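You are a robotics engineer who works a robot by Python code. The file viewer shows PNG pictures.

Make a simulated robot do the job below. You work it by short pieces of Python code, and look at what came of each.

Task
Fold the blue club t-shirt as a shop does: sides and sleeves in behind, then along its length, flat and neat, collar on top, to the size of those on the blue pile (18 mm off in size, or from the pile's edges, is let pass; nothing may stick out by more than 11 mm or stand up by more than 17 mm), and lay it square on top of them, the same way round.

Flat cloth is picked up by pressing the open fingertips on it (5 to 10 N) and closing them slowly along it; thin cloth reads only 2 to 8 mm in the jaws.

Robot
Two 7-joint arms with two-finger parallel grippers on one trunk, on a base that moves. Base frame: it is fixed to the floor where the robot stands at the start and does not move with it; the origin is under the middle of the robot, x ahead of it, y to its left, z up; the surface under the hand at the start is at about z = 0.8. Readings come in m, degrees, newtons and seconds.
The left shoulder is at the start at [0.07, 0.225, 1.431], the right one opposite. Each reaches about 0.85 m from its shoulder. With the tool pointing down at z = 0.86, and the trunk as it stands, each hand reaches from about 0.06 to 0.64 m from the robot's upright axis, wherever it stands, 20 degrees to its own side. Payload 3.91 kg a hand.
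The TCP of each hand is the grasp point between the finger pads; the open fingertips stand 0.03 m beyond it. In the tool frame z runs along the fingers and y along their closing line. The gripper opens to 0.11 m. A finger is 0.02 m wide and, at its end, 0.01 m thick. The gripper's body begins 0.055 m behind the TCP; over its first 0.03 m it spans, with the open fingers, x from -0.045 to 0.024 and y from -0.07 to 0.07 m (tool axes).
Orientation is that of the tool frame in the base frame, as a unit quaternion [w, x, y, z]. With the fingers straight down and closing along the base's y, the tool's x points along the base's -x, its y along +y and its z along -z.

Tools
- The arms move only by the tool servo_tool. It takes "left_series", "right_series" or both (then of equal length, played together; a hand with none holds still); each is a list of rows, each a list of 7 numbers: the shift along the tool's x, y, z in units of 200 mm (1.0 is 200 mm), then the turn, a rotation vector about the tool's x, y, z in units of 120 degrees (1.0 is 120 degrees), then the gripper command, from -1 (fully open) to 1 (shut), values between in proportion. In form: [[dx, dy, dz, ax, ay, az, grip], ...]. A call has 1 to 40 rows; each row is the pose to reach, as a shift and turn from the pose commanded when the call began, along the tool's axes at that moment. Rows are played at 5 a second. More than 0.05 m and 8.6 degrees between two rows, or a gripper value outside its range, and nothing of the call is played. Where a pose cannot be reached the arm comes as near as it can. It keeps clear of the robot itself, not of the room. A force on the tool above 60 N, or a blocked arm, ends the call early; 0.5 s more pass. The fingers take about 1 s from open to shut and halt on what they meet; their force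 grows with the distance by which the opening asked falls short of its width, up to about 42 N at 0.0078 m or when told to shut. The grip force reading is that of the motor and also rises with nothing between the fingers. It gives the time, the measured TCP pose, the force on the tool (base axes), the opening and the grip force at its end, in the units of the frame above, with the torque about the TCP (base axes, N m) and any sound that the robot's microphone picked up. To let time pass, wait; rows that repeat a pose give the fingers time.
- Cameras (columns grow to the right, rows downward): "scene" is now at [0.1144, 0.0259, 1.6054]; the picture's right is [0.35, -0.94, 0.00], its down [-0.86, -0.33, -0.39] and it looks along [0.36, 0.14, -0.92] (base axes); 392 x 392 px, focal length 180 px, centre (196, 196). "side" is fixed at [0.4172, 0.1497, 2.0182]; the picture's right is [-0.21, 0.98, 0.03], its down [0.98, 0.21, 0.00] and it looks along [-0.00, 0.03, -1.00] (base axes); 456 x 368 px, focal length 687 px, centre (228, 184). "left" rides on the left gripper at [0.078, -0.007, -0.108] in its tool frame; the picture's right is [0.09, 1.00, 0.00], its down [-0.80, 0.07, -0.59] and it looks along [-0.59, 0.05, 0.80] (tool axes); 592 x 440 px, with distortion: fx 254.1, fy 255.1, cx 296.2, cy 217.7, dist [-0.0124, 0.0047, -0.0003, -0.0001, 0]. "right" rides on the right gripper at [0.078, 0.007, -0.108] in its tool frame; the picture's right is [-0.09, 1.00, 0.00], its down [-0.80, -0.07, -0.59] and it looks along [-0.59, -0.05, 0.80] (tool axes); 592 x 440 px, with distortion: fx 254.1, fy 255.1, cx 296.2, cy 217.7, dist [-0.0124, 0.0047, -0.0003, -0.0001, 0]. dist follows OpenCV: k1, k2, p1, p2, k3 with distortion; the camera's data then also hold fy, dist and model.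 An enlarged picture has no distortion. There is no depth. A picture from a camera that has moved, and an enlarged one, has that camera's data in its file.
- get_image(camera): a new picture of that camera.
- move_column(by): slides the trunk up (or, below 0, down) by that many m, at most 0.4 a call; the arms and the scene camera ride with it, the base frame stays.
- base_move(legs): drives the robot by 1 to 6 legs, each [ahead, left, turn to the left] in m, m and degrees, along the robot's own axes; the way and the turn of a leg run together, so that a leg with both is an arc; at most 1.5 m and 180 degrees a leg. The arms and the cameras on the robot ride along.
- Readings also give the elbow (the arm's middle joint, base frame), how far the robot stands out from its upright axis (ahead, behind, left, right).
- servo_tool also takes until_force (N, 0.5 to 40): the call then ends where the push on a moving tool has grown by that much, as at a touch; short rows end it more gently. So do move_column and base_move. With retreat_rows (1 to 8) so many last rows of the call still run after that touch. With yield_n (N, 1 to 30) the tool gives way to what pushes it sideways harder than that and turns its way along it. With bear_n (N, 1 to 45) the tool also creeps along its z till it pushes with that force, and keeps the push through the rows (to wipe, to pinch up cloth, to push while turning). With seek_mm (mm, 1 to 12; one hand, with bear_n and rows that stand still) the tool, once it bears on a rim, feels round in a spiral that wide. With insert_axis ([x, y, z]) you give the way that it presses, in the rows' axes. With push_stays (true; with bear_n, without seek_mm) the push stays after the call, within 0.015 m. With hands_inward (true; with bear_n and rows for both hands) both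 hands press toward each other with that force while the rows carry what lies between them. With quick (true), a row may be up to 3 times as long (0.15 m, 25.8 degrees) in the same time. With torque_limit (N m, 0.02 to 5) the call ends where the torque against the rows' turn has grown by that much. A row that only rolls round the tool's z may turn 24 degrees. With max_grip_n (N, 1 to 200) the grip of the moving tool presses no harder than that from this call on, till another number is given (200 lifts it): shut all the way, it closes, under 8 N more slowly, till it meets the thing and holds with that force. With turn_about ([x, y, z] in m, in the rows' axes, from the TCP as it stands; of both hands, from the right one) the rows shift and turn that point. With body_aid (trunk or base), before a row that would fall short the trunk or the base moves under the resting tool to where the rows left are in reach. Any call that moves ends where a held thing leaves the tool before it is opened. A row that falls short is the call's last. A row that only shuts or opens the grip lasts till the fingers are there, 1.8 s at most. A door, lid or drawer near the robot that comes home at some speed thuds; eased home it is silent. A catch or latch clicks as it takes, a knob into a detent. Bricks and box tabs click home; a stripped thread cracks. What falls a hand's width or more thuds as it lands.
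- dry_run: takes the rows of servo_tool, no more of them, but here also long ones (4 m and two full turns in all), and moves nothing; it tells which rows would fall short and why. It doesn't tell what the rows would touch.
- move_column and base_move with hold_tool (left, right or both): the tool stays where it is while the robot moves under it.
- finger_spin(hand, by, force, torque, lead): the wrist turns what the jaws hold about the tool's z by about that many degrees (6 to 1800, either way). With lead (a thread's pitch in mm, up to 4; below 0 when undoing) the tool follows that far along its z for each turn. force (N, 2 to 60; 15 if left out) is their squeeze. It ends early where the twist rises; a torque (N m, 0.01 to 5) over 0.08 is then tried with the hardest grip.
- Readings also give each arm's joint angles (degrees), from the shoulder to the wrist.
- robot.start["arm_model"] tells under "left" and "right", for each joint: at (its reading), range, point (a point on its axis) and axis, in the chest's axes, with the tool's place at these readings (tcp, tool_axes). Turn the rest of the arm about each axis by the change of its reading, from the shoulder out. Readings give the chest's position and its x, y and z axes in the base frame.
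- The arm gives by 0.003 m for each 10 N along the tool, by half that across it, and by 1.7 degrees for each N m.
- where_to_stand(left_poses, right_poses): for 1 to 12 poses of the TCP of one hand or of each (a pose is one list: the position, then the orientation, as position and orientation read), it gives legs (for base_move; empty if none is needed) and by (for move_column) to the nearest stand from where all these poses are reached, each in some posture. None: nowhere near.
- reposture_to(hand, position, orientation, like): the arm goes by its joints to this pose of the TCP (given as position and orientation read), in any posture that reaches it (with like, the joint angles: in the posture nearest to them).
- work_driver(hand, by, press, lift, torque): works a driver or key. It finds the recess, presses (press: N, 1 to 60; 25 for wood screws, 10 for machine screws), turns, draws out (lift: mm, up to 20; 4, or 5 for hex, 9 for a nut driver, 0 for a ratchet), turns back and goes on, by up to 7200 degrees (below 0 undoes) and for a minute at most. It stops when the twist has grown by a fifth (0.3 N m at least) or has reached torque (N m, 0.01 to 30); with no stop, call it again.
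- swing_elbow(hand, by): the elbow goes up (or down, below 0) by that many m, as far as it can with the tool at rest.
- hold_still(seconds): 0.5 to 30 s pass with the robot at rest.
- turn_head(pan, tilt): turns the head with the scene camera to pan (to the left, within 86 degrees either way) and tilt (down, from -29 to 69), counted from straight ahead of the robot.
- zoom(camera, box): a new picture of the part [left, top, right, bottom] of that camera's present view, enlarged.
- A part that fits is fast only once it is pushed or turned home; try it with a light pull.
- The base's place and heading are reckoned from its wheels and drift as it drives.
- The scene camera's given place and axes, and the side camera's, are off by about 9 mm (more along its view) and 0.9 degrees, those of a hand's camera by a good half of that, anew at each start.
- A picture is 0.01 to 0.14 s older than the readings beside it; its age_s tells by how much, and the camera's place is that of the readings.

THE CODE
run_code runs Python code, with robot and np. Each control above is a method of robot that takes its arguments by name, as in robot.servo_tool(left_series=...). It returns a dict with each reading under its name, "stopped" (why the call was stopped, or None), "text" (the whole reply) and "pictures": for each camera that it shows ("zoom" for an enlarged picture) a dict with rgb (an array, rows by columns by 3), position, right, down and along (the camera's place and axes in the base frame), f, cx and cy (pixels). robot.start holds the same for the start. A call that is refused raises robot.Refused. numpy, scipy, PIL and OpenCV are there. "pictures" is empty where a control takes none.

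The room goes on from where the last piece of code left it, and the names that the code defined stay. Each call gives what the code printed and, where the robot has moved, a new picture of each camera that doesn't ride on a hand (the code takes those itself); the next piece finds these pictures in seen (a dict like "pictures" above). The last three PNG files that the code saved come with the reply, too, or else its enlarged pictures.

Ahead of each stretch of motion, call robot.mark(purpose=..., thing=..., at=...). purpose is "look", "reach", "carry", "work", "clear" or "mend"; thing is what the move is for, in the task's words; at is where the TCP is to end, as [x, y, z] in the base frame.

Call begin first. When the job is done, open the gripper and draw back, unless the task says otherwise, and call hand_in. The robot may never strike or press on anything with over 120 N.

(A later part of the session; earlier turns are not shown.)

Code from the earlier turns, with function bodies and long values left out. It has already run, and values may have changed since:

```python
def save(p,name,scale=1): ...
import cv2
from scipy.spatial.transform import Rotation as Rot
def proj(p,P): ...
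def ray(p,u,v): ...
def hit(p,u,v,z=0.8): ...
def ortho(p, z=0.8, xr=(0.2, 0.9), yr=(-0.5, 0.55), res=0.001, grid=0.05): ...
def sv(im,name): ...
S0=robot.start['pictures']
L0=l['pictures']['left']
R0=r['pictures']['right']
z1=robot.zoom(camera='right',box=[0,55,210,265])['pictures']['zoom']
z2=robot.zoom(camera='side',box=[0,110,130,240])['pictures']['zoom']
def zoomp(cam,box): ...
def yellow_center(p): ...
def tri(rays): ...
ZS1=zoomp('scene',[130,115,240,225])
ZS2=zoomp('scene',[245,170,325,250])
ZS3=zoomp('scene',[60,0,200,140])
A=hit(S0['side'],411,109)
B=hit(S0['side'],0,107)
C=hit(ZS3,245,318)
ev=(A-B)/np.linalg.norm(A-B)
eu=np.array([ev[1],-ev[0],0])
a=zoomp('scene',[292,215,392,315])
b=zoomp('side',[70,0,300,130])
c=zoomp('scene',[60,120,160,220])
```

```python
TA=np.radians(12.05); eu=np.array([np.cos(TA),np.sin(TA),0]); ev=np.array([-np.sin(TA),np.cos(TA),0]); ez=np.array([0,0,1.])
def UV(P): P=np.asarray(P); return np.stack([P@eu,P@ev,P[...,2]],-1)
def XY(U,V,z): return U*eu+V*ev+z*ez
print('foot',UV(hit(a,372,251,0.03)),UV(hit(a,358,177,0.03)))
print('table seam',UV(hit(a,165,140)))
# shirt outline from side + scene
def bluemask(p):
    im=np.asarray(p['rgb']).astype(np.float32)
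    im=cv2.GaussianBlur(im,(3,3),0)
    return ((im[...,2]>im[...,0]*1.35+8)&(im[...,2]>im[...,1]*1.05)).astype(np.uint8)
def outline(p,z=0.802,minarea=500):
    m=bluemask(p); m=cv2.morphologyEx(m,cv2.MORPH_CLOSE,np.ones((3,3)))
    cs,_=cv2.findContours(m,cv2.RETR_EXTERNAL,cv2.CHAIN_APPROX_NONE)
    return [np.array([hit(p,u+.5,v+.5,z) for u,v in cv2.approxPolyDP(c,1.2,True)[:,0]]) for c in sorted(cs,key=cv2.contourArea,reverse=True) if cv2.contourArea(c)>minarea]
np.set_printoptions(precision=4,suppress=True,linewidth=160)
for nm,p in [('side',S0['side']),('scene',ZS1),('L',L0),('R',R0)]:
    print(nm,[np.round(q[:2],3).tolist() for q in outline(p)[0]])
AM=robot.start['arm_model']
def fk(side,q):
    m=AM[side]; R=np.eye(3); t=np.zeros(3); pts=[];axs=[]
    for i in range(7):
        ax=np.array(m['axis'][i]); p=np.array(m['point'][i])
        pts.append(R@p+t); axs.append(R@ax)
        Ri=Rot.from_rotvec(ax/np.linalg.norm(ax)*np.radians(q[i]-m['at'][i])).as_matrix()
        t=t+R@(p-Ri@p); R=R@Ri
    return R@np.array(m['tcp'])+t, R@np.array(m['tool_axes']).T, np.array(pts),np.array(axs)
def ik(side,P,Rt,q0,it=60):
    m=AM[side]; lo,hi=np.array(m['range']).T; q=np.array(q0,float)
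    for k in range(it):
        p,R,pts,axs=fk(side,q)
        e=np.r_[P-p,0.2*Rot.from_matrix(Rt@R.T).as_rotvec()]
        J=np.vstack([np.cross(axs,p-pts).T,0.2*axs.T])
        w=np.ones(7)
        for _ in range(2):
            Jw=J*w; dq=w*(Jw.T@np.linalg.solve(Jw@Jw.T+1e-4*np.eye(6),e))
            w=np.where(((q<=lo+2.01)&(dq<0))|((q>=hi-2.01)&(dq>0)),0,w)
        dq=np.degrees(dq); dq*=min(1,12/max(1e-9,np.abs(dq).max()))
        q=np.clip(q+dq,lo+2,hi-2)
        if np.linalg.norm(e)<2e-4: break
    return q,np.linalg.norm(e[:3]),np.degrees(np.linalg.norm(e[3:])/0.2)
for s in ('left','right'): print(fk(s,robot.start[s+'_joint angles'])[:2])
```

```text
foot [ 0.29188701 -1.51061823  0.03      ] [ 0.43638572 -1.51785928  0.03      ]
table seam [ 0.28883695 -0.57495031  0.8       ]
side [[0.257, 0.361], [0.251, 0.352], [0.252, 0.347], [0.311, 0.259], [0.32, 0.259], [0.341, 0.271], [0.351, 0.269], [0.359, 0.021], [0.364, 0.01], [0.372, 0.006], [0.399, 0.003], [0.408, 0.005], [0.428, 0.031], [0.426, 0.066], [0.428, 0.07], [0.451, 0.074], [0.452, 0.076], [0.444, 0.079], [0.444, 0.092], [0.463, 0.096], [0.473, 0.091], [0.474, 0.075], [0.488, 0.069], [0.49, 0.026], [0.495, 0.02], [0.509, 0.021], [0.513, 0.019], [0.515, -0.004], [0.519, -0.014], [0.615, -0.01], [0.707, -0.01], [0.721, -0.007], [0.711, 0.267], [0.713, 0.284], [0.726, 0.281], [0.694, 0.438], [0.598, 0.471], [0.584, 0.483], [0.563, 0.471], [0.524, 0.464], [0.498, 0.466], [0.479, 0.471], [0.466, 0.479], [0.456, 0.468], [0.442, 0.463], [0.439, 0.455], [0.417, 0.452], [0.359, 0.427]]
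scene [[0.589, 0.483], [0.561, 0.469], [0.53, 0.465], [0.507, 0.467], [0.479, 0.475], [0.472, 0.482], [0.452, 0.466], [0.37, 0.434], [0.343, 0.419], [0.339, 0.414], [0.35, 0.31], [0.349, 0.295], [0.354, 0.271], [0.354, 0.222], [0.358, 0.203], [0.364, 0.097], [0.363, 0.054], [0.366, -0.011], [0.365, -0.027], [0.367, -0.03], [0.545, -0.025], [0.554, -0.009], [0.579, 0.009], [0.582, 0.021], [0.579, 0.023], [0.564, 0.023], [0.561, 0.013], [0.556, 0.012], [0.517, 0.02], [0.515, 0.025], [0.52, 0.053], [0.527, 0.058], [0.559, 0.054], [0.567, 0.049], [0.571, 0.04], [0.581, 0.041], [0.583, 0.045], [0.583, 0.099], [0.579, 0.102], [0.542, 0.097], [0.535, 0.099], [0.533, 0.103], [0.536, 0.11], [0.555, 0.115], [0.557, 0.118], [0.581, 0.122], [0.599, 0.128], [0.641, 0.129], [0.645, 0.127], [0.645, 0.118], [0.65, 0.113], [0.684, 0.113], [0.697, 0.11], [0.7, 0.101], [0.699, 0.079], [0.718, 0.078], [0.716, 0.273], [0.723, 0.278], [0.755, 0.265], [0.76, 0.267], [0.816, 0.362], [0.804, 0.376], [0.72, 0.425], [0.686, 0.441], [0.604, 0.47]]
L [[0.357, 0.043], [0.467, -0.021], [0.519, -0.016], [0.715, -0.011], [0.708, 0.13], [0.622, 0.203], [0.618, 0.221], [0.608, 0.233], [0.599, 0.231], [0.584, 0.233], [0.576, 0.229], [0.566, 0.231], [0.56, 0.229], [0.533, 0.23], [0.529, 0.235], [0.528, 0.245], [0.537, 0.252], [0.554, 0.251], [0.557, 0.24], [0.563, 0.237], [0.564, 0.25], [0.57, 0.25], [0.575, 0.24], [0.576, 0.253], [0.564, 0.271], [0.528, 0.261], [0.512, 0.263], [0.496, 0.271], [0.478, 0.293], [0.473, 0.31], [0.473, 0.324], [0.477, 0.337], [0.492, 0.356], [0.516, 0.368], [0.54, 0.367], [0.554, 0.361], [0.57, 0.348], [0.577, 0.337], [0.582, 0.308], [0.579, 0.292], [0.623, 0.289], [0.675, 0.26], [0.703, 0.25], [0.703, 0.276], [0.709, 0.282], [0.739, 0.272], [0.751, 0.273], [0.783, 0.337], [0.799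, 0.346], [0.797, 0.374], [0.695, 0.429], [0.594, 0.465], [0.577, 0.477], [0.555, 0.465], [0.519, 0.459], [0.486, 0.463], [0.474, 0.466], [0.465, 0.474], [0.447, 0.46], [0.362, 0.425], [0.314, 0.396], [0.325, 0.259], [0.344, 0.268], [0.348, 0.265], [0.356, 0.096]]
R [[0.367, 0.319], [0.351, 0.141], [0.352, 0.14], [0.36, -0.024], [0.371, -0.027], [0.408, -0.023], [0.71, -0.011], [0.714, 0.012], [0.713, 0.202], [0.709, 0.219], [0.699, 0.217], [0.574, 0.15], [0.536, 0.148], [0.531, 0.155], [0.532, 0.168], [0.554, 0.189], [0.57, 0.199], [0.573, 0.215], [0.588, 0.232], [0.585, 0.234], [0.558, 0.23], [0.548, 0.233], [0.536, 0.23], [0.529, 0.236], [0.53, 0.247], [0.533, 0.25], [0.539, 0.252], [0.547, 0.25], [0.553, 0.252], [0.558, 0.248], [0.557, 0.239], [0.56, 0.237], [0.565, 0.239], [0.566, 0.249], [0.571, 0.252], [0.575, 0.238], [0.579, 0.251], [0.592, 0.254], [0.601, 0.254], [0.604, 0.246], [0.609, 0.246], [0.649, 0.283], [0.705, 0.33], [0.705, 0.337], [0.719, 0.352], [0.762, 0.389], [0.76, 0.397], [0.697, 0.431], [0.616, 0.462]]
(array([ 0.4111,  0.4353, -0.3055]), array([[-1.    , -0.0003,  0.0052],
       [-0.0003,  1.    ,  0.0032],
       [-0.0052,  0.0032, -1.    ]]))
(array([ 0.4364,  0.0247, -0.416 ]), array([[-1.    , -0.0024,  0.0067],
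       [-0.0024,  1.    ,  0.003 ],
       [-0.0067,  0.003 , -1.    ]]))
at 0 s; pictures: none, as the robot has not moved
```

```python
def Rz(a): return Rot.from_euler('z',a,degrees=True).as_matrix()
def toolR(camdir_deg,leanU=0,leanV=0):
    # camdir: direction of tool x (camera side), degrees from table depth axis; leanU>0: fingers point to +U ; leanV>0: fingers point to +V
    a=np.radians(camdir_deg)+TA
    x=np.array([np.cos(a),np.sin(a),0]); z=-ez; R=np.column_stack([x,np.cross(z,x),z])
    return Rot.from_rotvec(eu*np.radians(leanV)).as_matrix()@Rot.from_rotvec(-ev*np.radians(leanU)).as_matrix()@R
def test(side,path,stand,q0,verbose=True):
    U,V,H,zc=stand; c=XY(U,V,zc)+Rz(H)@np.array([0.005,0,0]); Rc=Rz(H); q=q0; out=[]
    for tip,R in path:
        P=tip-0.03*R[:,2]
        q,ep,er=ik(side,Rc.T@(P-c),Rc.T@R,q,it=150)
        el=fk(side,q)[2][3]
        out.append((q,ep,er))
        if verbose: print(side[0],np.round(UV(tip),2),np.round(q).astype(int),'err %.3f %.1f'%(ep,er),'elbow',np.round(el,2))
    return out
for side,v0,v1,u0,cams in (('left',0.305,0.345,0.70,(90,-90)),('right',-0.128,-0.10,0.62,(-90,90))):
  for cam in cams:
    print(side,'cam',cam)
    path=[(XY(u0-0.1,v0,0.95),toolR(cam-10)),(XY(u0,v0,0.80),toolR(cam-10)),(XY(u0+.01,v0,0.95),toolR(cam-5,35)),(XY(.72,v1,1.1),toolR(cam,70)),(XY(.73,v1,1.2),toolR(cam,90)),(XY(.6,v1,1.08),toolR(cam,70)),(XY(.45,v1,0.93),toolR(cam,50)),(XY(.34,v1,0.81),toolR(cam,35))]
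    test(side,path,(0.05,0.11,12,1.27),robot.start[side+'_joint angles'])
```

```text
left cam 90
l [0.6  0.3  0.95] [-64 145  47  94 -55  18  48] err 0.018 5.9 elbow [0.3  0.38 0.1 ]
l [0.7 0.3 0.8] [-64 145  30  95 -29   9  49] err 0.129 21.7 elbow [0.3  0.39 0.1 ]
l [0.71 0.3  0.95] [-64 145  38  97 -29 -12  53] err 0.022 4.1 elbow [0.3  0.38 0.1 ]
l [0.72 0.34 1.1 ] [-53 133  31 112  -7 -44  41] err 0.000 0.0 elbow [0.24 0.43 0.12]
l [0.73 0.34 1.2 ] [-47 135  22 113  22 -54  24] err 0.000 0.0 elbow [0.24 0.43 0.14]
l [0.6  0.34 1.08] [-42 123  11 135  13 -56  22] err 0.000 0.0 elbow [0.19 0.47 0.11]
l [0.45 0.34 0.93] [-64 145  -8 141  51 -62  13] err 0.000 0.1 elbow [0.29 0.4  0.09]
l [0.34 0.34 0.81] [-46  62 -29 134  31 -44 -49] err 0.000 0.0 elbow [-0.03  0.48 -0.12]
left cam -90
l [0.6  0.3  0.95] [-64 145  39  63 -77  52 170] err 0.126 31.4 elbow [0.3  0.38 0.1 ]
l [0.7 0.3 0.8] [-64 145  35  87 -44  16 170] err 0.163 54.1 elbow [0.3  0.38 0.1 ]
l [0.71 0.3  0.95] [-64 114  34 116  -3 -28 170] err 0.090 38.6 elbow [0.19 0.49 0.04]
l [0.72 0.34 1.1 ] [-64 116  42 117  27 -49 170] err 0.039 18.7 elbow [0.2  0.49 0.05]
l [0.73 0.34 1.2 ] [-64 118  49 114  34 -49 170] err 0.018 7.1 elbow [0.21 0.48 0.06]
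l [0.6  0.34 1.08] [-64 103  33 136  25 -55 170] err 0.102 14.3 elbow [0.14 0.51 0.02]
l [0.45 0.34 0.93] [-64 124  -3 142  45 -57 170] err 0.007 1.5 elbow [0.23 0.47 0.06]
l [0.34 0.34 0.81] [-48  60 -27 134  29 -44 130] err 0.000 0.0 elbow [-0.04  0.48 -0.12]
right cam -90
r [ 0.52 -0.13  0.95] [   6    1    0  115    3 -113  -83] err 0.021 8.9 elbow [ 0.12 -0.23 -0.3 ]
r [ 0.62 -0.13  0.8 ] [ 24   1   0  72   3 -96 -83] err 0.000 0.0 elbow [ 0.21 -0.23 -0.27]
r [ 0.63 -0.13  0.95] [  7  -1   2 111   0 -84 -88] err 0.000 0.0 elbow [ 0.12 -0.22 -0.29]
r [ 0.72 -0.1   1.1 ] [ 14   5  -7 112   4 -56 -86] err 0.000 0.0 elbow [ 0.16 -0.25 -0.29]
r [ 0.73 -0.1   1.2 ] [ 16   7  -8 114   7 -40 -86] err 0.000 0.0 elbow [ 0.17 -0.26 -0.28]
r [ 0.6  -0.1   1.08] [-10  10  -9 135  12 -54 -89] err 0.000 0.0 elbow [ 0.04 -0.28 -0.3 ]
r [ 0.45 -0.1   0.93] [-37  38 -20 142  30 -50 -75] err 0.000 0.0 elbow [-0.07 -0.41 -0.2 ]
r [ 0.34 -0.1   0.81] [-51  40 -24 134  30 -44 -71] err 0.000 0.0 elbow [-0.11 -0.41 -0.16]
right cam 90
r [ 0.52 -0.13  0.95] [   7   -1    2  115   -2 -113  100] err 0.021 9.0 elbow [ 0.12 -0.23 -0.3 ]
r [ 0.62 -0.13  0.8 ] [ 24   1   1  72  -2 -96 100] err 0.000 0.0 elbow [ 0.21 -0.23 -0.27]
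r [ 0.63 -0.13  0.95] [  7  -1   3 111  -5 -84  97] err 0.000 0.0 elbow [ 0.12 -0.22 -0.29]
r [ 0.72 -0.1   1.1 ] [ 14   9  -8 112   3 -56 100] err 0.000 0.0 elbow [ 0.16 -0.27 -0.28]
r [ 0.73 -0.1   1.2 ] [ 17  12 -11 114   9 -40  99] err 0.000 0.0 elbow [ 0.17 -0.29 -0.28]
r [ 0.6  -0.1   1.08] [ -9  16 -11 134  13 -55  97] err 0.000 0.0 elbow [ 0.04 -0.31 -0.29]
r [ 0.45 -0.1   0.93] [-37  38 -20 142  30 -50 105] err 0.000 0.0 elbow [-0.06 -0.41 -0.2 ]
r [ 0.34 -0.1   0.81] [-51  40 -24 134  30 -44 109] err 0.000 0.0 elbow [-0.11 -0.41 -0.16]
at 0 s; pictures: none, as the robot has not moved
```

```python
def mirror(q): return [q[0],q[1],-q[2],q[3],-q[4],q[5],-q[6]]
def best(side,tip,R,stand,n=12,seed=0):
    rng=np.random.default_rng(seed); U,V,H,zc=stand; c=XY(U,V,zc)+Rz(H)@np.array([0.005,0,0]); Rc=Rz(H); P=tip-0.03*R[:,2]
    lo,hi=np.array(AM[side]['range']).T; res=[]
    for k in range(n):
        q0=np.array([rng.uniform(-20,60),rng.uniform(0,80),rng.uniform(-60,60),rng.uniform(40,110),0,rng.uniform(-90,90),rng.uniform(-120,120)])
        q,ep,er=ik(side,Rc.T@(P-c),Rc.T@R,q0,it=80)
        if ep<0.001 and er<0.5: res.append((np.min(np.minimum(q-lo,hi-q)),q))
    res.sort(key=lambda t:-t[0]); return res
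PL=np.array([0.6247,0.443,0.80]); PR=np.array([0.6383,0.004,0.80]); print(UV(PL),UV(PR))
for zc in (1.28,1.25,1.22):
    st=(0.045,0.11,12,zc); print('zc',zc)
    for side,tip,R in [('left',PL,toolR(80)),('left',PL+[0,0,.08],toolR(80)),('right',PR,toolR(-100)),('right',PR+[0,0,.08],toolR(-100)),('left',XY(.335,.345,.81),toolR(90,35)),('right',XY(.335,-.095,.81),toolR(-90,35)),('left',XY(.45,.345,.93),toolR(90,50)),('left',XY(.73,.345,1.2),toolR(90,90))]:
        r_=best(side,tip,R,st)
        print(side,np.round(UV(tip),2),[(int(m),np.round(q).astype(int).tolist()) for m,q in r_[:2]])
```

```text
[0.7034 0.3028 0.8   ] [ 0.6251 -0.1293  0.8   ]
zc 1.28
left [0.7 0.3 0.8] [(22, [54, 3, -8, 24, -32, -75, -66]), (20, [48, -3, -2, 33, 3, -81, -100])]
left [0.7  0.3  0.88] [(26, [56, 3, 0, 32, -57, -87, -46]), (19, [45, -2, -3, 50, 4, -95, -100])]
right [ 0.63 -0.13  0.8 ] [(21, [26, 0, -2, 67, 16, -93, -94]), (21, [26, 1, 4, 67, -16, -93, -68])]
right [ 0.63 -0.13  0.88] [(16, [98, 26, -130, 69, -58, 19, 56]), (9, [28, 3, -4, 77, 16, -106, -93])]
left [0.34 0.34 0.81] [(12, [23, 75, -105, 132, 44, -49, -31]), (12, [0, 75, -82, 132, 41, -48, -35])]
right [ 0.34 -0.1   0.81] [(13, [25, 66, -110, 131, 54, -55, -39]), (12, [9, 67, -93, 131, 51, -53, -44])]
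left [0.45 0.34 0.93] [(4, [31, 82, -93, 140, 36, -52, -29]), (4, [17, 82, -78, 140, 35, -52, -30])]
left [0.73 0.34 1.2 ] [(32, [62, 63, -77, 112, 22, -44, -21]), (32, [62, 63, -76, 112, 22, -44, -22])]
zc 1.25
left [0.7 0.3 0.8] [(25, [55, 4, -7, 27, -44, -79, -56]), (20, [46, -3, -2, 41, 4, -87, -101])]
left [0.7  0.3  0.88] [(15, [46, -2, -3, 54, 4, -100, -100]), (13, [89, -10, 129, 27, 69, 33, 146])]
right [ 0.63 -0.13  0.8 ] [(16, [27, 1, -3, 71, 16, -98, -94]), (16, [27, 0, 7, 70, -23, -98, -63])]
right [ 0.63 -0.13  0.88] [(19, [101, 28, -127, 71, -62, 19, 55]), (5, [30, 3, -5, 80, 16, -110, -92])]
left [0.34 0.34 0.81] [(6, [22, 79, -104, 137, 44, -50, -33]), (6, [-1, 79, -80, 137, 41, -49, -36])]
right [ 0.34 -0.1   0.81] [(7, [25, 69, -109, 137, 57, -56, -45]), (7, [10, 69, -93, 137, 55, -55, -48])]
left [0.45 0.34 0.93] []
left [0.73 0.34 1.2 ] [(30, [65, 64, -74, 113, 14, -46, -17]), (30, [61, 64, -69, 113, 14, -46, -19])]
zc 1.22
left [0.7 0.3 0.8] [(27, [56, 4, -5, 29, -54, -82, -47]), (20, [45, -2, -2, 47, 4, -92, -101])]
left [0.7  0.3  0.88] [(11, [93, -11, 127, 31, 72, 32, 146]), (11, [47, -2, -3, 56, 4, -104, -100])]
right [ 0.63 -0.13  0.8 ] [(14, [96, 25, -132, 68, -55, 20, 57]), (12, [27, 2, -4, 75, 16, -103, -93])]
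right [ 0.63 -0.13  0.88] [(17, [103, 29, -125, 73, -67, 19, 54]), (2, [113, -20, 145, 78, 48, 31, 131])]
left [0.34 0.34 0.81] []
right [ 0.34 -0.1   0.81] [(2, [33, 70, -118, 142, 63, -59, -49]), (2, [19, 71, -102, 142, 61, -58, -52])]
left [0.45 0.34 0.93] []
left [0.73 0.34 1.2 ] [(29, [69, 65, -71, 114, 6, -47, -12]), (29, [59, 63, -60, 114, 5, -47, -17])]
at 0 s; pictures: none, as the robot has not moved
```

```python
ST={}
def upd(r):
    ST.update({k:v for k,v in r.items() if k not in('pictures',)})
    return r
upd(robot.start)
def brief(r):
    print('t',r['time_s'],'stopped',r['stopped'])
    for s in ('left','right'):
        P=np.array(r[s+'_position']); R=quatR(r[s+'_orientation'])
        print(s[0],'tipUV',np.round(UV(P+0.03*R[:,2]),4),'F',r[s+'_ft_force'],'w',r[s+'_gripper_width'],'gf',r[s+'_grasp_force'],'q',r[s+'_joint angles'])
    print('base',r['robot x, y, heading'],'chest',r['chest position'])
def quatR(q): return Rot.from_quat([q[1],q[2],q[3],q[0]]).as_matrix()
def Rquat(R): x,y,z,w=Rot.from_matrix(R).as_quat(); return [w,x,y,z]
def leg_to(U,V,H):
    x,y,h=ST['robot x, y, heading']; d=Rz(-h)@(XY(U,V,0)-np.array([x,y,0])); th=H-h
    s=np.sinc(np.radians(th)/2/np.pi); b=Rz(-th/2)@d/s
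    return [float(b[0]),float(b[1]),float(th)]
robot.mark(purpose='reach',thing='blue club t-shirt',at=[0.625,0.443,0.83])
r=upd(robot.base_move(legs=[leg_to(0.045,0.11,12.05)])); print(r['text'])
```

```text
time_s: 1.9
left_position: [0.3352, 0.6378, 1.1199]
left_orientation: [-0.002, -0.108, 0.994, -0.002]
left_ft_force: [-1.1, -0.4, 0.0]
left_moment: [0.0, -0.02, 0.01]
left_gripper_width: 0.1102
left_grasp_force: 0.1
left_joint angles: [-38.0, 114.9, 13.9, 103.7, -59.7, 12.8, 118.5]
left_elbow: [0.077, 0.635, 1.522]
right_position: [0.4473, 0.2414, 1.0113]
right_orientation: [-0.001, -0.108, 0.994, -0.002]
right_ft_force: [-0.4, 0.0, -0.4]
right_moment: [0.13, 0.09, 0.07]
right_gripper_width: 0.1102
right_grasp_force: 0.0
right_joint angles: [11.9, -7.2, -34.8, 88.7, 4.4, -102.5, 31.2]
right_elbow: [0.203, -0.024, 1.144]
trunk travel left (down, up): [-0.926, 0.014]
robot x, y, heading: [0.0283, 0.1163, 12.5]
stands out: [0.49, 0.26, 0.58, 0.28]
chest position: [0.0248, 0.1227, 1.4306]
chest axes: [[0.9766, 0.2149, -0.0034], [-0.2149, 0.9766, -0.0039], [0.0025, 0.0045, 1.0]]
head pan, tilt: [20.7, 67.0]
at 2 s; pictures: scene, side
```

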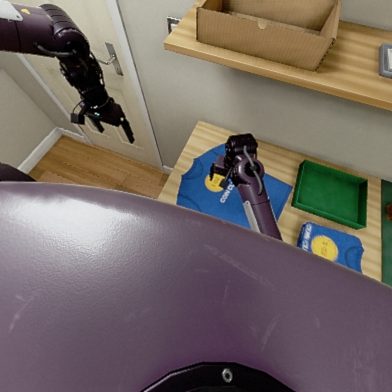

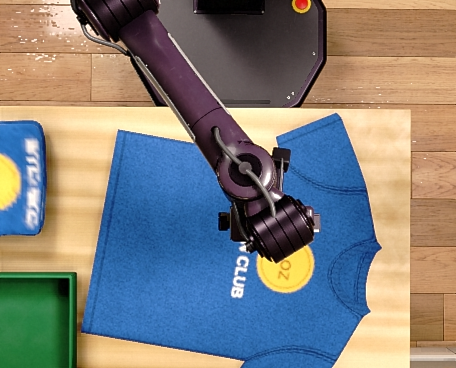

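```python
def orthoUV(p,z=0.802,ur=(0.25,0.95),vr=(-0.55,0.5),res=0.001,grid=0.05,gridw=0.3):
    q=dict(p)
    M=np.array([eu,ev,ez])
    for k in ('position','right','down','along'): q[k]=M@np.asarray(p[k])
    return ortho(q,z,ur,vr,res,grid)
P1=zoomp('scene',[285,205,375,295]); SH=zoomp('scene',[150,0,350,120]); SS1=zoomp('scene',[165,115,305,255])
L1=robot.get_image(camera='left')['pictures']['left']; R1=robot.get_image(camera='right')['pictures']['right']
save(P1,'a.png',2); save(SH,'b.png',2)
sv(orthoUV(R1),'c.png')
for nm,p in [('scene',SS1),('R',R1),('L',L1),('side',seen['side'])]:
    print(nm,[np.round(q[:2],3).tolist() for q in outline(p)[0]])
```

```text
scene [[0.585, 0.476], [0.558, 0.464], [0.528, 0.459], [0.493, 0.462], [0.477, 0.467], [0.467, 0.475], [0.448, 0.46], [0.366, 0.428], [0.325, 0.405], [0.324, 0.401], [0.355, 0.288], [0.365, 0.239], [0.411, 0.055], [0.491, 0.138], [0.501, 0.143], [0.517, 0.141], [0.556, 0.189], [0.563, 0.22], [0.549, 0.225], [0.544, 0.222], [0.531, 0.223], [0.527, 0.229], [0.53, 0.243], [0.54, 0.246], [0.555, 0.244], [0.556, 0.235], [0.565, 0.229], [0.569, 0.234], [0.565, 0.244], [0.578, 0.245], [0.587, 0.258], [0.585, 0.265], [0.572, 0.266], [0.557, 0.252], [0.528, 0.249], [0.489, 0.27], [0.478, 0.283], [0.472, 0.306], [0.476, 0.329], [0.488, 0.349], [0.511, 0.363], [0.534, 0.365], [0.552, 0.359], [0.569, 0.365], [0.577, 0.372], [0.617, 0.381], [0.623, 0.381], [0.63, 0.37], [0.677, 0.377], [0.683, 0.367], [0.684, 0.353], [0.691, 0.347], [0.703, 0.35], [0.713, 0.36], [0.764, 0.387], [0.718, 0.417], [0.685, 0.433], [0.59, 0.469]]
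R [[0.379, -0.025], [0.54, -0.017], [0.716, -0.011], [0.718, -0.003], [0.707, 0.008], [0.669, 0.036], [0.633, 0.057], [0.622, 0.066], [0.612, 0.084], [0.589, 0.096], [0.57, 0.11], [0.564, 0.127], [0.574, 0.132], [0.607, 0.137], [0.709, 0.097], [0.711, 0.1], [0.706, 0.274], [0.713, 0.28], [0.679, 0.441], [0.671, 0.44], [0.629, 0.455], [0.625, 0.453], [0.552, 0.389], [0.511, 0.378], [0.506, 0.383], [0.505, 0.397], [0.536, 0.435], [0.534, 0.449], [0.541, 0.462], [0.492, 0.462], [0.471, 0.468], [0.462, 0.475], [0.451, 0.463], [0.365, 0.426], [0.324, 0.402], [0.342, 0.264], [0.345, 0.265], [0.347, 0.262], [0.35, 0.216], [0.349, 0.215]]
L [[0.348, 0.238], [0.706, 0.125], [0.702, 0.279], [0.706, 0.284], [0.742, 0.27], [0.75, 0.273], [0.777, 0.326], [0.76, 0.36], [0.671, 0.403], [0.643, 0.421], [0.601, 0.439], [0.583, 0.451], [0.579, 0.462], [0.569, 0.473], [0.538, 0.463], [0.501, 0.462], [0.475, 0.467], [0.461, 0.475], [0.449, 0.463], [0.354, 0.423], [0.298, 0.389], [0.336, 0.268], [0.34, 0.269], [0.345, 0.267]]
side [[0.257, 0.361], [0.251, 0.352], [0.252, 0.347], [0.313, 0.258], [0.332, 0.265], [0.331, 0.28], [0.335, 0.286], [0.352, 0.288], [0.375, 0.282], [0.405, 0.287], [0.413, 0.294], [0.415, 0.318], [0.422, 0.329], [0.421, 0.343], [0.43, 0.35], [0.433, 0.362], [0.459, 0.368], [0.467, 0.356], [0.481, 0.359], [0.487, 0.354], [0.508, 0.369], [0.527, 0.373], [0.54, 0.372], [0.564, 0.361], [0.582, 0.337], [0.584, 0.316], [0.581, 0.299], [0.57, 0.282], [0.559, 0.272], [0.528, 0.264], [0.517, 0.267], [0.516, 0.26], [0.523, 0.254], [0.526, 0.238], [0.522, 0.232], [0.513, 0.235], [0.507, 0.228], [0.509, 0.22], [0.504, 0.213], [0.491, 0.21], [0.488, 0.206], [0.492, 0.202], [0.494, 0.195], [0.491, 0.191], [0.469, 0.186], [0.464, 0.188], [0.464, 0.201], [0.443, 0.204], [0.431, 0.194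], [0.412, 0.17], [0.394, 0.161], [0.389, 0.151], [0.377, 0.141], [0.357, 0.116], [0.363, -0.019], [0.615, -0.01], [0.707, -0.01], [0.721, -0.007], [0.711, 0.267], [0.713, 0.284], [0.726, 0.281], [0.694, 0.438], [0.598, 0.471], [0.584, 0.483], [0.563, 0.471], [0.524, 0.464], [0.498, 0.466], [0.479, 0.471], [0.466, 0.479], [0.458, 0.468], [0.361, 0.427]]
at 2 s; pictures: a.png, b.png, c.png
```

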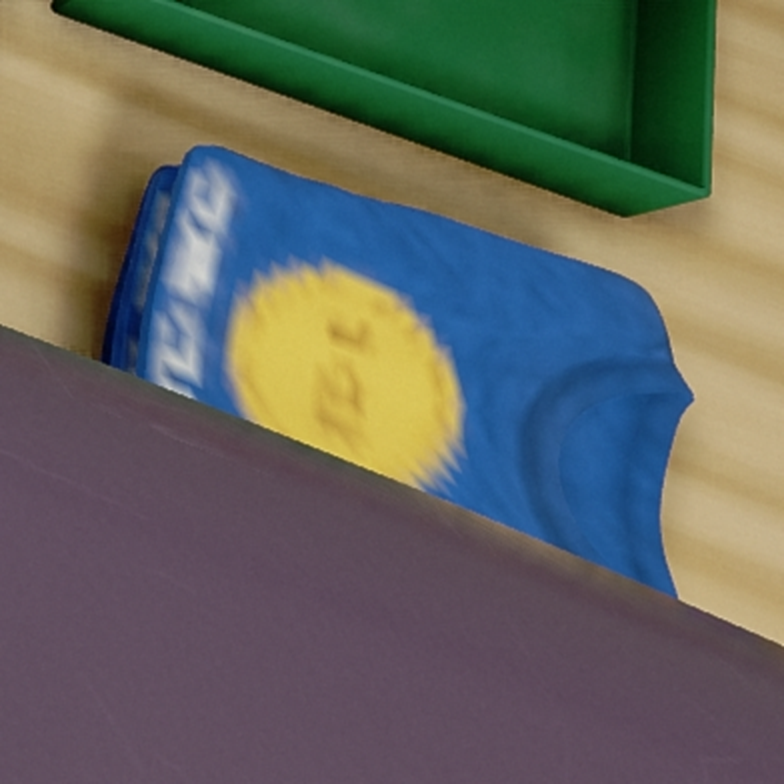

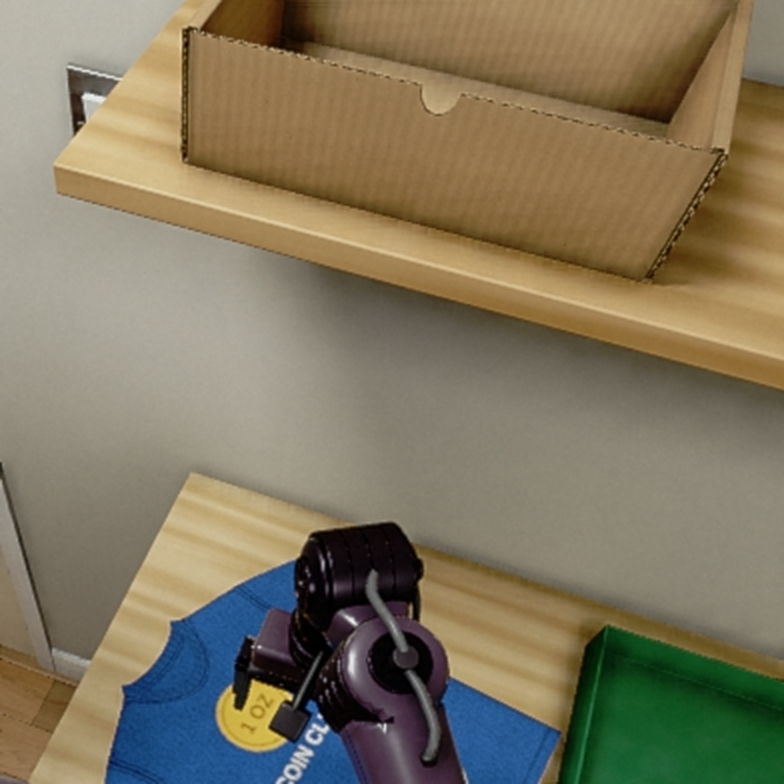

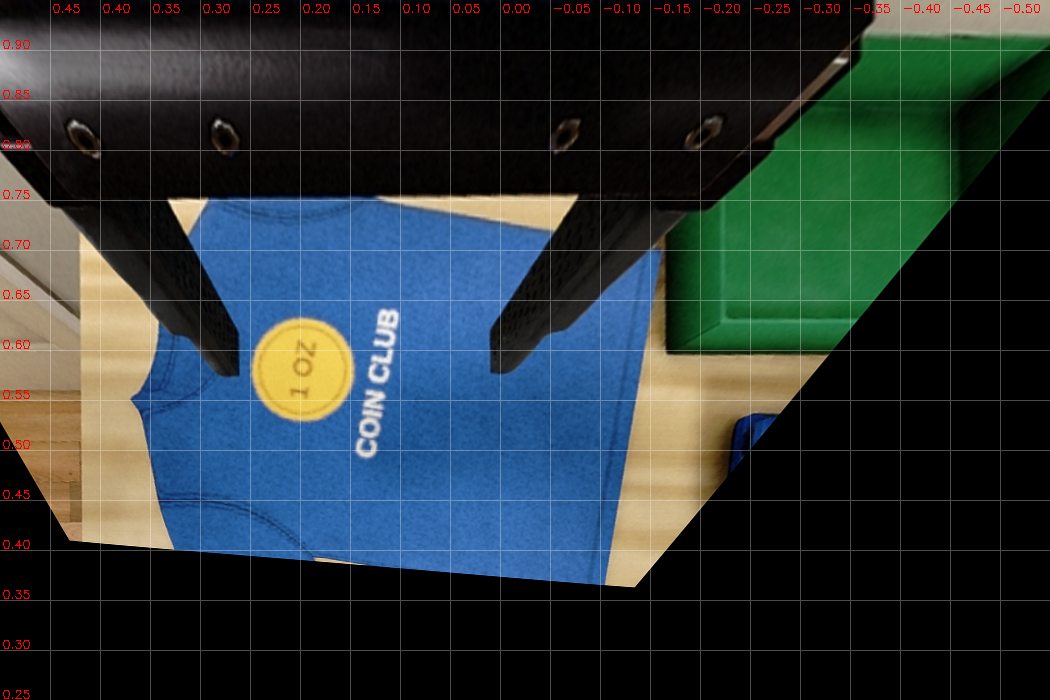

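```python
Pb,e=tri([ray(ZS3,123.5,79),ray(SH,93,80.5)]); print('box corner',UV(Pb),e)
print('shelf corner',UV(hit(SH,27.5,81,Pb[2])),UV(hit(SH,392,174,Pb[2])))
o,d=ray(SH,28,96); U_=UV(hit(SH,27.5,81,Pb[2]))[0]; print('under',UV(o+d*(U_-o@eu)/(d@eu)))
Pc,e=tri([ray(ZS2,330,155.5),ray(P1,347,200)]); print('collar tip',UV(Pc),e)
Pc,e=tri([ray(ZS2,330,155.5),ray(P1,347,200),ray(z1,106,400)]); print('collar tip',UV(Pc),e)
Pc,e=tri([ray(ZS2,168,160),ray(P1,178,171),ray(z1,252,305)]); print('1',UV(Pc),e)
def tcp_pose(side):
    return np.array(ST[side+'_position']),quatR(ST[side+'_orientation'])
def w2g(w): return float(np.clip(1-2*w/0.11,-1,1))
def rows_for(side,poses):
    # poses: list of (tip, R, width)
    P0,R0_=tcp_pose(side); rows=[]
    for tip,R,w in poses:
        P=np.asarray(tip)-0.03*R[:,2]
        rows.append([float(x) for x in np.r_[R0_.T@(P-P0)/0.2, np.degrees(Rot.from_matrix(R0_.T@R).as_rotvec())/120, w2g(w)]])
    return rows
from scipy.spatial.transform import Slerp
from scipy.interpolate import PchipInterpolator
def cur(side):
    P,R=tcp_pose(side); return (P+0.03*R[:,2],R,WID[side])
WID={'left':0.11,'right':0.11}
def interp(keys,ts,n,ease=True):
    ts=np.array(ts,float); s=np.arange(1,n+1)/n
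    if ease:
        a=0.18; vel=np.minimum(1,np.minimum((np.arange(n)+0.5)/n/a,(n-np.arange(n)-0.5)/n/a)+0.25); s=np.cumsum(vel)/vel.sum()
    t=np.clip(ts[0]+s*(ts[-1]-ts[0]),ts[0],ts[-1])
    P=PchipInterpolator(ts,np.array([k[0] for k in keys]))(t); W=np.interp(t,ts,[k[2] for k in keys])
    Rs=Slerp(ts,Rot.from_matrix(np.array([k[1] for k in keys])))(t).as_matrix()
    return [(P[i],Rs[i],W[i]) for i in range(n)]
def steps(side,poses):
    pp=[cur(side)]+poses; T=np.array([p[0]-0.03*p[1][:,2] for p in pp])
    return np.linalg.norm(np.diff(T,axis=0),axis=1).max(), max(np.degrees(Rot.from_matrix(pp[i][1].T@pp[i+1][1]).magnitude()) for i in range(len(pp)-1))
for cam in (80,-100):
    pl=interp([cur('left'),(XY(0.56,0.305,1.03),toolR(cam),0.04)],[0,1],16)
    print(cam,steps('left',pl)); print(robot.dry_run(left_series=rows_for('left',pl))['text'])
pr=interp([cur('right'),(XY(0.55,-0.125,1.03),toolR(-100),0.04)],[0,1],16)
print(steps('right',pr)); print(robot.dry_run(right_series=rows_for('right',pr))['text'])
```

```text
box corner [0.6567 0.3247 1.3422] [np.float64(0.0015495586509145078), np.float64(0.0015495586509144041)]
shelf corner [0.6224 0.4008 1.3422] [ 0.6105 -0.0386  1.3422]
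under [0.6224 0.4031 1.3251]
collar tip [ 0.4734 -0.463   0.8636] [np.float64(0.0023868819189462836), np.float64(0.002386881918946205)]
collar tip [ 0.4963 -0.4908  0.8255] [np.float64(0.0023992409264942914), np.float64(0.009161642089683794), np.float64(0.010405803408050645)]
1 [ 0.4685 -0.3424  0.8153] [np.float64(0.003029952900336993), np.float64(0.008020516705684344), np.float64(0.0051429967818603164)]
80 (np.float64(0.01907594682655312), np.float64(6.974292810319991))
left hand would fall short: row 13, 14, 15, 16 (row 13: joint 1, 2 at its end (1 is at the shoulder); short by 0.016 m and 6.0 degrees; another posture of the arm reaches the last pose; with body_aid the robot looks for a place from which the rows are in reach)
-100 (np.float64(0.01907437005685342), np.float64(5.53542448358484))
left hand would fall short: row 8, 9, 10, 11, 12, 13, 14, 15, 16 (row 8: joint 1, 7 at its end (1 is at the shoulder); short by 0.006 m and 2.0 degrees; another posture of the arm reaches the last pose; with body_aid the robot looks for a place from which the rows are in reach)
(np.float64(0.0194003627311004), np.float64(5.535410153873176))
right hand would fall short: row 3, 4, 5, 6, 7, 8, 9, 10, 11, 12, 13, 14, 15, 16 (row 3: the arm would meet the robot's body; short by 0.019 m and 6.0 degrees; another posture of the arm reaches the last pose; with body_aid the robot looks for a place from which the rows are in reach)
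at 2 s; pictures: scene, side
```

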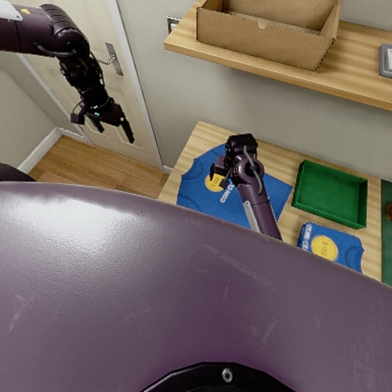

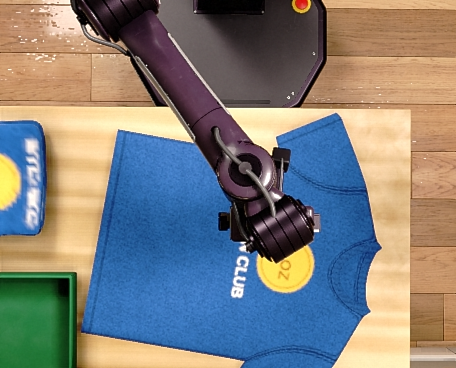

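```python
def chest():
    return np.array(ST['chest position']),np.array(ST['chest axes']).T
def ikw(side,tip,R,q0):
    c,Rc=chest(); return ik(side,Rc.T@(tip-0.03*R[:,2]-c),Rc.T@R,q0,it=200)
def fkw(side,q):
    c,Rc=chest(); p,R,pts,_=fk(side,q); return c+Rc@p,Rc@R,c+pts@Rc.T
print(UV(fkw('left',ST['left_joint angles'])[0]),UV(np.array(ST['left_position'])))
for side,V,cams,q0 in (('left',0.315,(80,-100),[15,25,-15,85,20,-95,0]),('right',-0.12,(-100,),[15,25,-15,85,20,-95,-90])):
  for cam in cams:
    q0=list(q0); q0[6]={80:-100,-100:80}[cam] if side=='left' else -90
    q,ep,er=ikw(side,XY(0.53,V,1.02),toolR(cam),q0); print(side,cam,np.round(q),ep,er)
    qa=np.array(ST[side+'_joint angles'])
    for s in np.linspace(0,1,7):
        p,R,pts=fkw(side,qa+(q-qa)*s); print('  ',np.round(UV(p),2),'wrist',np.round(UV(pts[5]),2),'elbow',np.round(UV(pts[3]),2),np.round(R[:,2],2))
for z_ in (0.98,1.0):
    pr=interp([cur('right'),(XY(0.55,-0.125,z_),toolR(-100),0.04)],[0,1],16)
    print(robot.dry_run(right_series=rows_for('right',pr))['text'])
```

```text
[0.4567 0.5514 1.122 ] [0.461  0.5538 1.1199]
left 80 [  11.    5.  -11.   99.   19. -110. -108.] 6.906184478048002e-07 0.0001615129160941133
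   [0.46 0.55 1.12] wrist [0.46 0.55 1.31] elbow [0.21 0.61 1.52] [-0. -0. -1.]
   [0.52 0.59 1.11] wrist [0.44 0.58 1.28] elbow [0.15 0.63 1.45] [ 0.39  0.13 -0.91]
   [0.55 0.62 1.1 ] wrist [0.43 0.58 1.24] elbow [0.11 0.63 1.37] [ 0.57  0.35 -0.74]
   [0.56 0.63 1.08] wrist [0.44 0.55 1.21] elbow [0.1  0.6  1.28] [ 0.52  0.55 -0.66]
   [0.55 0.58 1.05] wrist [0.47 0.49 1.19] elbow [0.11 0.53 1.2 ] [ 0.33  0.6  -0.73]
   [0.54 0.48 1.03] wrist [0.5  0.41 1.2 ] elbow [0.15 0.45 1.15] [ 0.14  0.4  -0.9 ]
   [0.53 0.32 1.05] wrist [0.53 0.32 1.24] elbow [0.19 0.36 1.14] [-0.  0. -1.]
left -100 [  11.    5.  -11.   99.   19. -110.   72.] 6.912568823616459e-07 0.00016164522790530783
   [0.46 0.55 1.12] wrist [0.46 0.55 1.31] elbow [0.21 0.61 1.52] [-0. -0. -1.]
   [0.52 0.59 1.11] wrist [0.44 0.58 1.28] elbow [0.15 0.63 1.45] [ 0.39  0.13 -0.91]
   [0.55 0.62 1.1 ] wrist [0.43 0.58 1.24] elbow [0.11 0.63 1.37] [ 0.57  0.35 -0.74]
   [0.56 0.63 1.08] wrist [0.44 0.55 1.21] elbow [0.1  0.6  1.28] [ 0.52  0.55 -0.66]
   [0.55 0.58 1.05] wrist [0.47 0.49 1.19] elbow [0.11 0.53 1.2 ] [ 0.33  0.6  -0.73]
   [0.54 0.48 1.03] wrist [0.5  0.41 1.2 ] elbow [0.15 0.45 1.15] [ 0.14  0.4  -0.9 ]
   [0.53 0.32 1.05] wrist [0.53 0.32 1.24] elbow [0.19 0.36 1.14] [-0.  0. -1.]
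right -100 [  10.    6.   -7.  100.   22. -110.  -94.] 6.500853624473254e-05 0.003416961242006282
   [0.48 0.14 1.01] wrist [0.48 0.14 1.2 ] elbow [ 0.19 -0.06  1.14] [ 0. -0. -1.]
   [0.5  0.1  1.01] wrist [0.5 0.1 1.2] elbow [ 0.19 -0.08  1.14] [-0.01 -0.01 -1.  ]
   [0.51 0.05 1.02] wrist [0.51 0.06 1.21] elbow [ 0.19 -0.09  1.14] [-0.02 -0.01 -1.  ]
   [0.52 0.01 1.02] wrist [0.52 0.01 1.21] elbow [ 0.19 -0.1   1.14] [-0.02 -0.01 -1.  ]
   [ 0.53 -0.03  1.03] wrist [ 0.53 -0.03  1.22] elbow [ 0.19 -0.12  1.14] [-0.02 -0.01 -1.  ]
   [ 0.53 -0.08  1.04] wrist [ 0.53 -0.08  1.23] elbow [ 0.19 -0.13  1.14] [-0.01 -0.01 -1.  ]
   [ 0.53 -0.12  1.05] wrist [ 0.53 -0.12  1.24] elbow [ 0.19 -0.14  1.14] [-0.  0. -1.]
right hand would fall short: row 3, 4, 5, 6, 7, 8, 9, 10, 11, 12, 13, 14, 15, 16 (row 3: the arm would meet the robot's body; short by 0.017 m and 5.0 degrees; another posture of the arm reaches the last pose; with body_aid the robot looks for a place from which the rows are in reach)
right hand would fall short: row 3, 4, 5, 6, 7, 8, 9, 10, 11, 12, 13, 14, 15, 16 (row 3: the arm would meet the robot's body; short by 0.018 m and 5.0 degrees; another posture of the arm reaches the last pose; with body_aid the robot looks for a place from which the rows are in reach)
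at 2 s; pictures: scene, side
```

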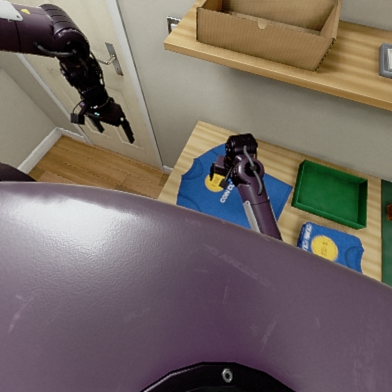

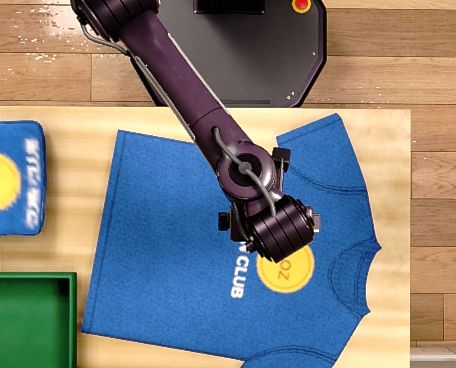

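```python
pr=interp([cur('right'),(XY(0.55,-0.125,1.02),toolR(80),0.04)],[0,1],16)
print(steps('right',pr)); d=robot.dry_run(right_series=rows_for('right',pr)); print(d['text']); print(d.keys())
```

```text
(np.float64(0.01929203008354435), np.float64(6.974282846062607))
every row is in reach
dict_keys(['stopped', 'text', 'every row is in reach', 'pictures'])
at 2 s; pictures: scene, side
```

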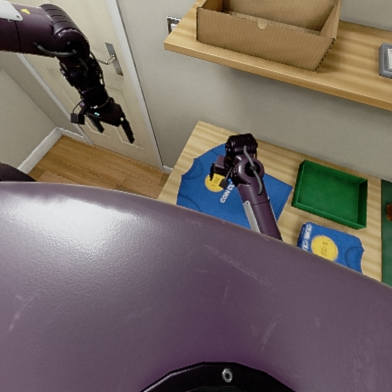

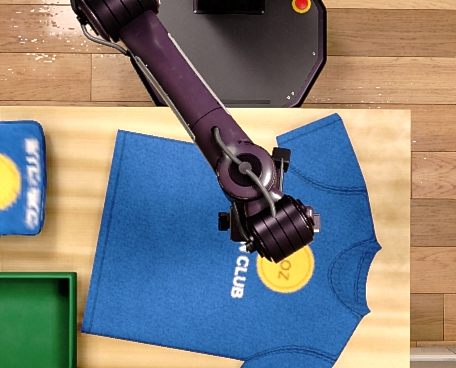

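```python
def go(pl=None,pr=None,check=True,**kw):
    a={}
    if pl is not None: a['left_series']=rows_for('left',pl)
    if pr is not None: a['right_series']=rows_for('right',pr)
    if check:
        d=robot.dry_run(**a)
        if 'every row is in reach' not in d['text']:
            print('NOT RUN:',d['text']); raise RuntimeError('short')
    r=upd(robot.servo_tool(**a,**kw))
    if pl is not None: WID['left']=pl[-1][2]
    if pr is not None: WID['right']=pr[-1][2]
    brief(r); return r
robot.mark(purpose='reach',thing='blue club t-shirt',at=[0.638,0.004,0.83])
pr=interp([cur('right'),(XY(0.54,-0.125,1.01),toolR(80),0.04)],[0,1],15)
r=go(pr=pr)
robot.mark(purpose='reach',thing='blue club t-shirt',at=[0.625,0.443,0.83])
R=toolR(-100); tip=XY(0.54,0.31,1.01)
r=upd(robot.reposture_to(hand='left',position=list(tip-0.03*R[:,2]),orientation=Rquat(R),like=[12,8,-12,96,20,-107,70])); brief(r)
r=upd(robot.move_column(by=-0.15)); brief(r)
Lp=robot.get_image(camera='left')['pictures']['left']; Rp=robot.get_image(camera='right')['pictures']['right']
save(Lp,'l.png'); save(Rp,'r.png')
```

```text
t 6.3 stopped None
l tipUV [0.461  0.5521 1.0904] F [-1.1, -0.2, -0.9] w 0.1102 gf 0.0 q [-38.0, 114.8, 13.8, 103.5, -59.6, 12.9, 118.2]
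r tipUV [ 0.5382 -0.1267  1.0101] F [0.1, -0.7, 0.7] w 0.0391 gf 0.0 q [12.2, 9.8, -12.3, 96.4, 37.7, -110.2, 74.7]
base [0.0283, 0.1161, 12.5] chest [0.0256, 0.1188, 1.4306]
t 11.4 stopped None
l tipUV [0.5399 0.3099 1.0099] F [-0.4, -1.0, -1.4] w 0.1102 gf 0.0 q [11.8, 4.5, -11.6, 96.8, 21.8, -108.6, 69.3]
r tipUV [ 0.5387 -0.1281  1.0101] F [1.3, -0.6, 1.4] w 0.0391 gf 0.1 q [12.3, 9.9, -12.4, 96.4, 37.7, -110.3, 74.7]
base [0.0283, 0.1161, 12.5] chest [0.0263, 0.117, 1.4302]
t 13.8 stopped None
l tipUV [0.5399 0.3104 0.8611] F [-0.2, -1.4, -0.6] w 0.1102 gf 0.0 q [11.9, 4.4, -11.4, 96.7, 21.5, -108.7, 69.4]
r tipUV [ 0.538  -0.1285  0.8607] F [0.4, -0.9, 0.5] w 0.0391 gf 0.0 q [12.3, 9.8, -12.1, 96.4, 37.2, -110.2, 75.0]
base [0.0283, 0.1161, 12.5] chest [0.0254, 0.1167, 1.2807]
at 14 s; pictures: scene, side, l.png, r.png
```

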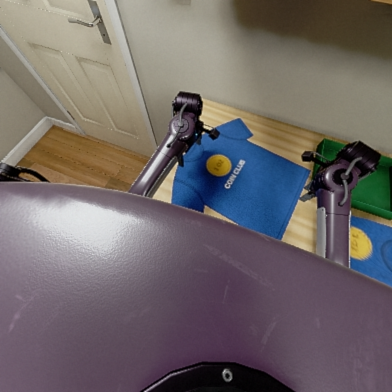

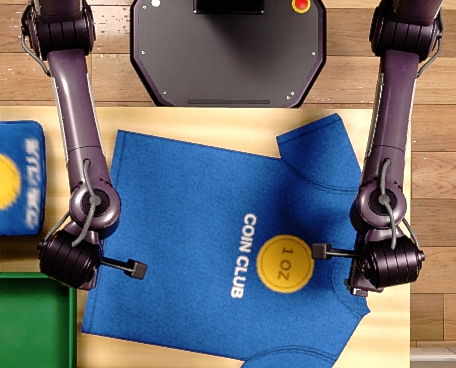

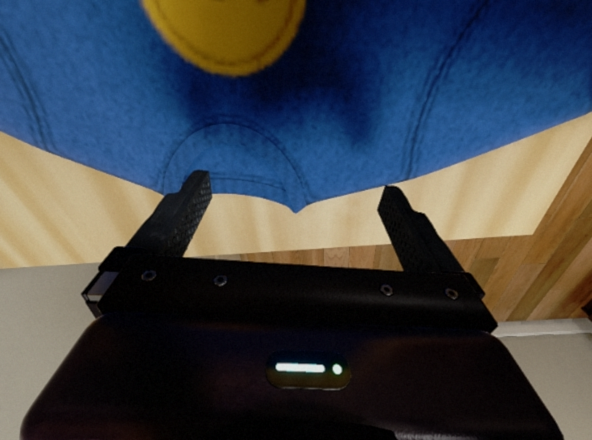

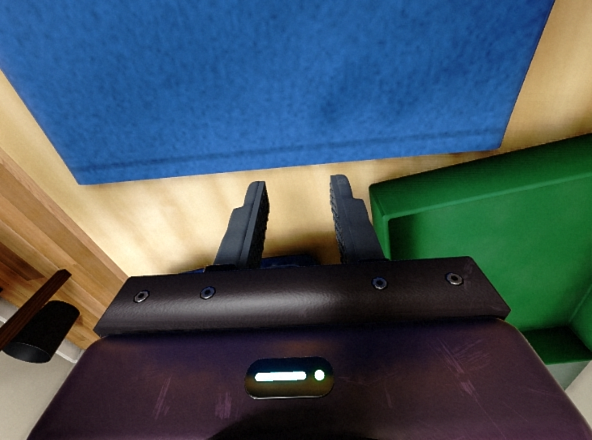

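```python
print('hem near',hit(Rp,81,184,0.802),'hem far',hit(Rp,501,148,0.802))
print('collar tip near',hit(Lp,296,212,0.802))
for nm,p in [('R',Rp),('L',Lp)]:
    print(nm,[np.round(q[:2],3).tolist() for q in outline(p)[0]])
print('tray top corner',tri([ray(Rp,389,217),ray(R1,0,0)])[0] if False else '')
sv(ortho(Lp,z=0.802,xr=(0.3,0.8),yr=(0.25,0.55),res=0.0006),'a.png'); sv(ortho(Rp,z=0.802,xr=(0.3,0.8),yr=(-0.15,0.15),res=0.0006),'b.png')
pl=interp([cur('left'),(PL+[0,0,0.035],toolR(-100.2),0.04),(PL+[0,0,0.008],toolR(-100.2),0.04)],[0,0.75,1],10)
pr=interp([cur('right'),(PR+[0,0,0.035],toolR(79.8),0.04),(PR+[0,0,0.008],toolR(79.8),0.04)],[0,0.75,1],10)
print(robot.dry_run(left_series=rows_for('left',pl),right_series=rows_for('right',pr))['text'])
```

```text
hem near [ 0.3605 -0.0342  0.802 ] hem far [ 0.7181 -0.0207  0.802 ]
collar tip near [0.4568 0.4763 0.802 ]
R [[0.355, 0.054], [0.357, 0.047], [0.359, -0.034], [0.378, -0.035], [0.584, -0.025], [0.693, -0.022], [0.707, -0.022], [0.714, -0.021], [0.716, -0.017], [0.714, 0.005], [0.711, 0.07], [0.382, 0.088]]
L [[0.65, 0.345], [0.694, 0.427], [0.661, 0.441], [0.59, 0.465], [0.577, 0.472], [0.565, 0.469], [0.548, 0.446], [0.541, 0.444], [0.536, 0.446], [0.535, 0.464], [0.513, 0.462], [0.49, 0.463], [0.469, 0.468], [0.46, 0.475], [0.455, 0.476], [0.448, 0.467], [0.441, 0.461], [0.388, 0.439], [0.381, 0.439], [0.377, 0.435], [0.359, 0.428], [0.342, 0.418], [0.25, 0.359], [0.3, 0.303], [0.468, 0.323], [0.468, 0.332], [0.47, 0.336], [0.47, 0.34], [0.476, 0.349], [0.483, 0.357], [0.492, 0.363], [0.502, 0.368], [0.509, 0.37], [0.528, 0.37], [0.545, 0.364], [0.558, 0.354], [0.565, 0.343], [0.568, 0.337], [0.568, 0.335]]
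tray top corner 
every row is in reach
at 14 s; pictures: scene, side, a.png, b.png
```

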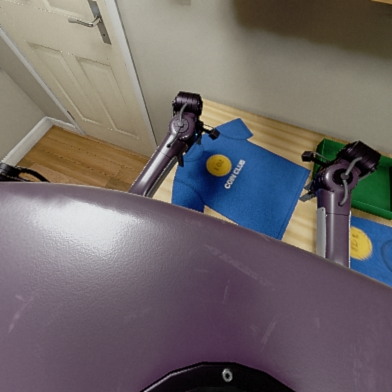

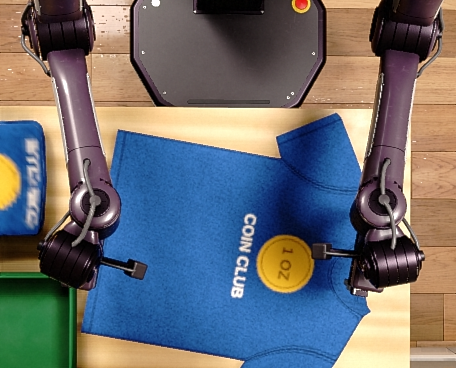

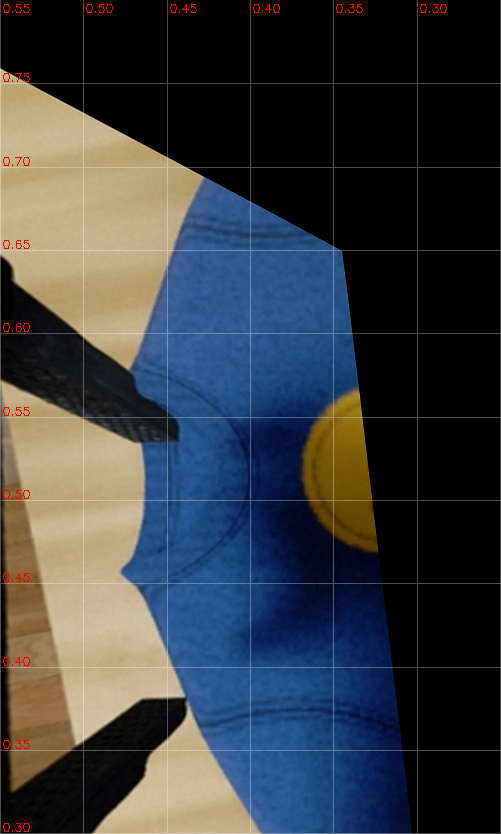

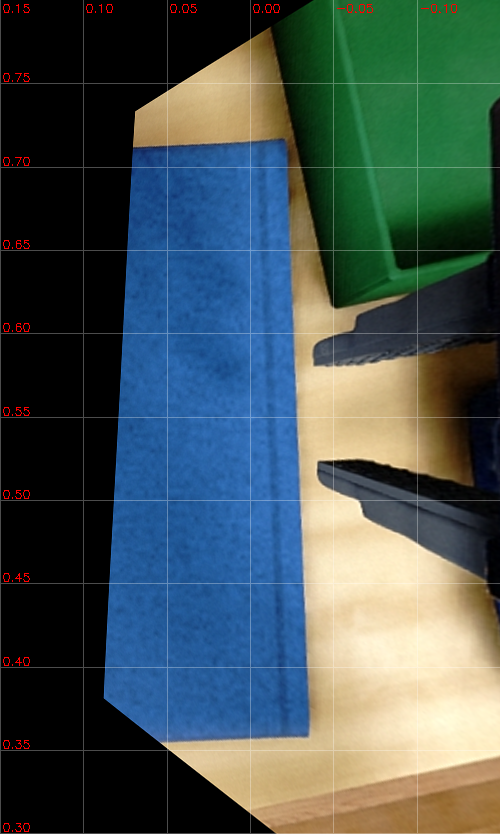

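```python
out=[]
for side,box in (('left',[170,140,430,235]),('right',[220,140,380,235])):
    zz=zoomp(side,box); P,R=tcp_pose(side); w=ST[side+'_gripper_width']
    im=np.clip(np.asarray(zz['rgb']).astype(float)*1.6,0,255).astype(np.uint8); im=cv2.resize(im,None,fx=2,fy=2,interpolation=cv2.INTER_CUBIC)
    for sy in (-1,1):
        for sx in (-1,1):
            for t in (0,0.01):
                u,v=proj(zz,P+R@np.array([sx*0.01,sy*(w/2+t),0.03]))*2
                cv2.circle(im,(int(u),int(v)),3,(255,0,0) if sx>0 else (0,255,0),-1)
    sv(im,side[0]+'.png'); out.append(zz)
```

```text
at 14 s; pictures: l.png, r.png
```

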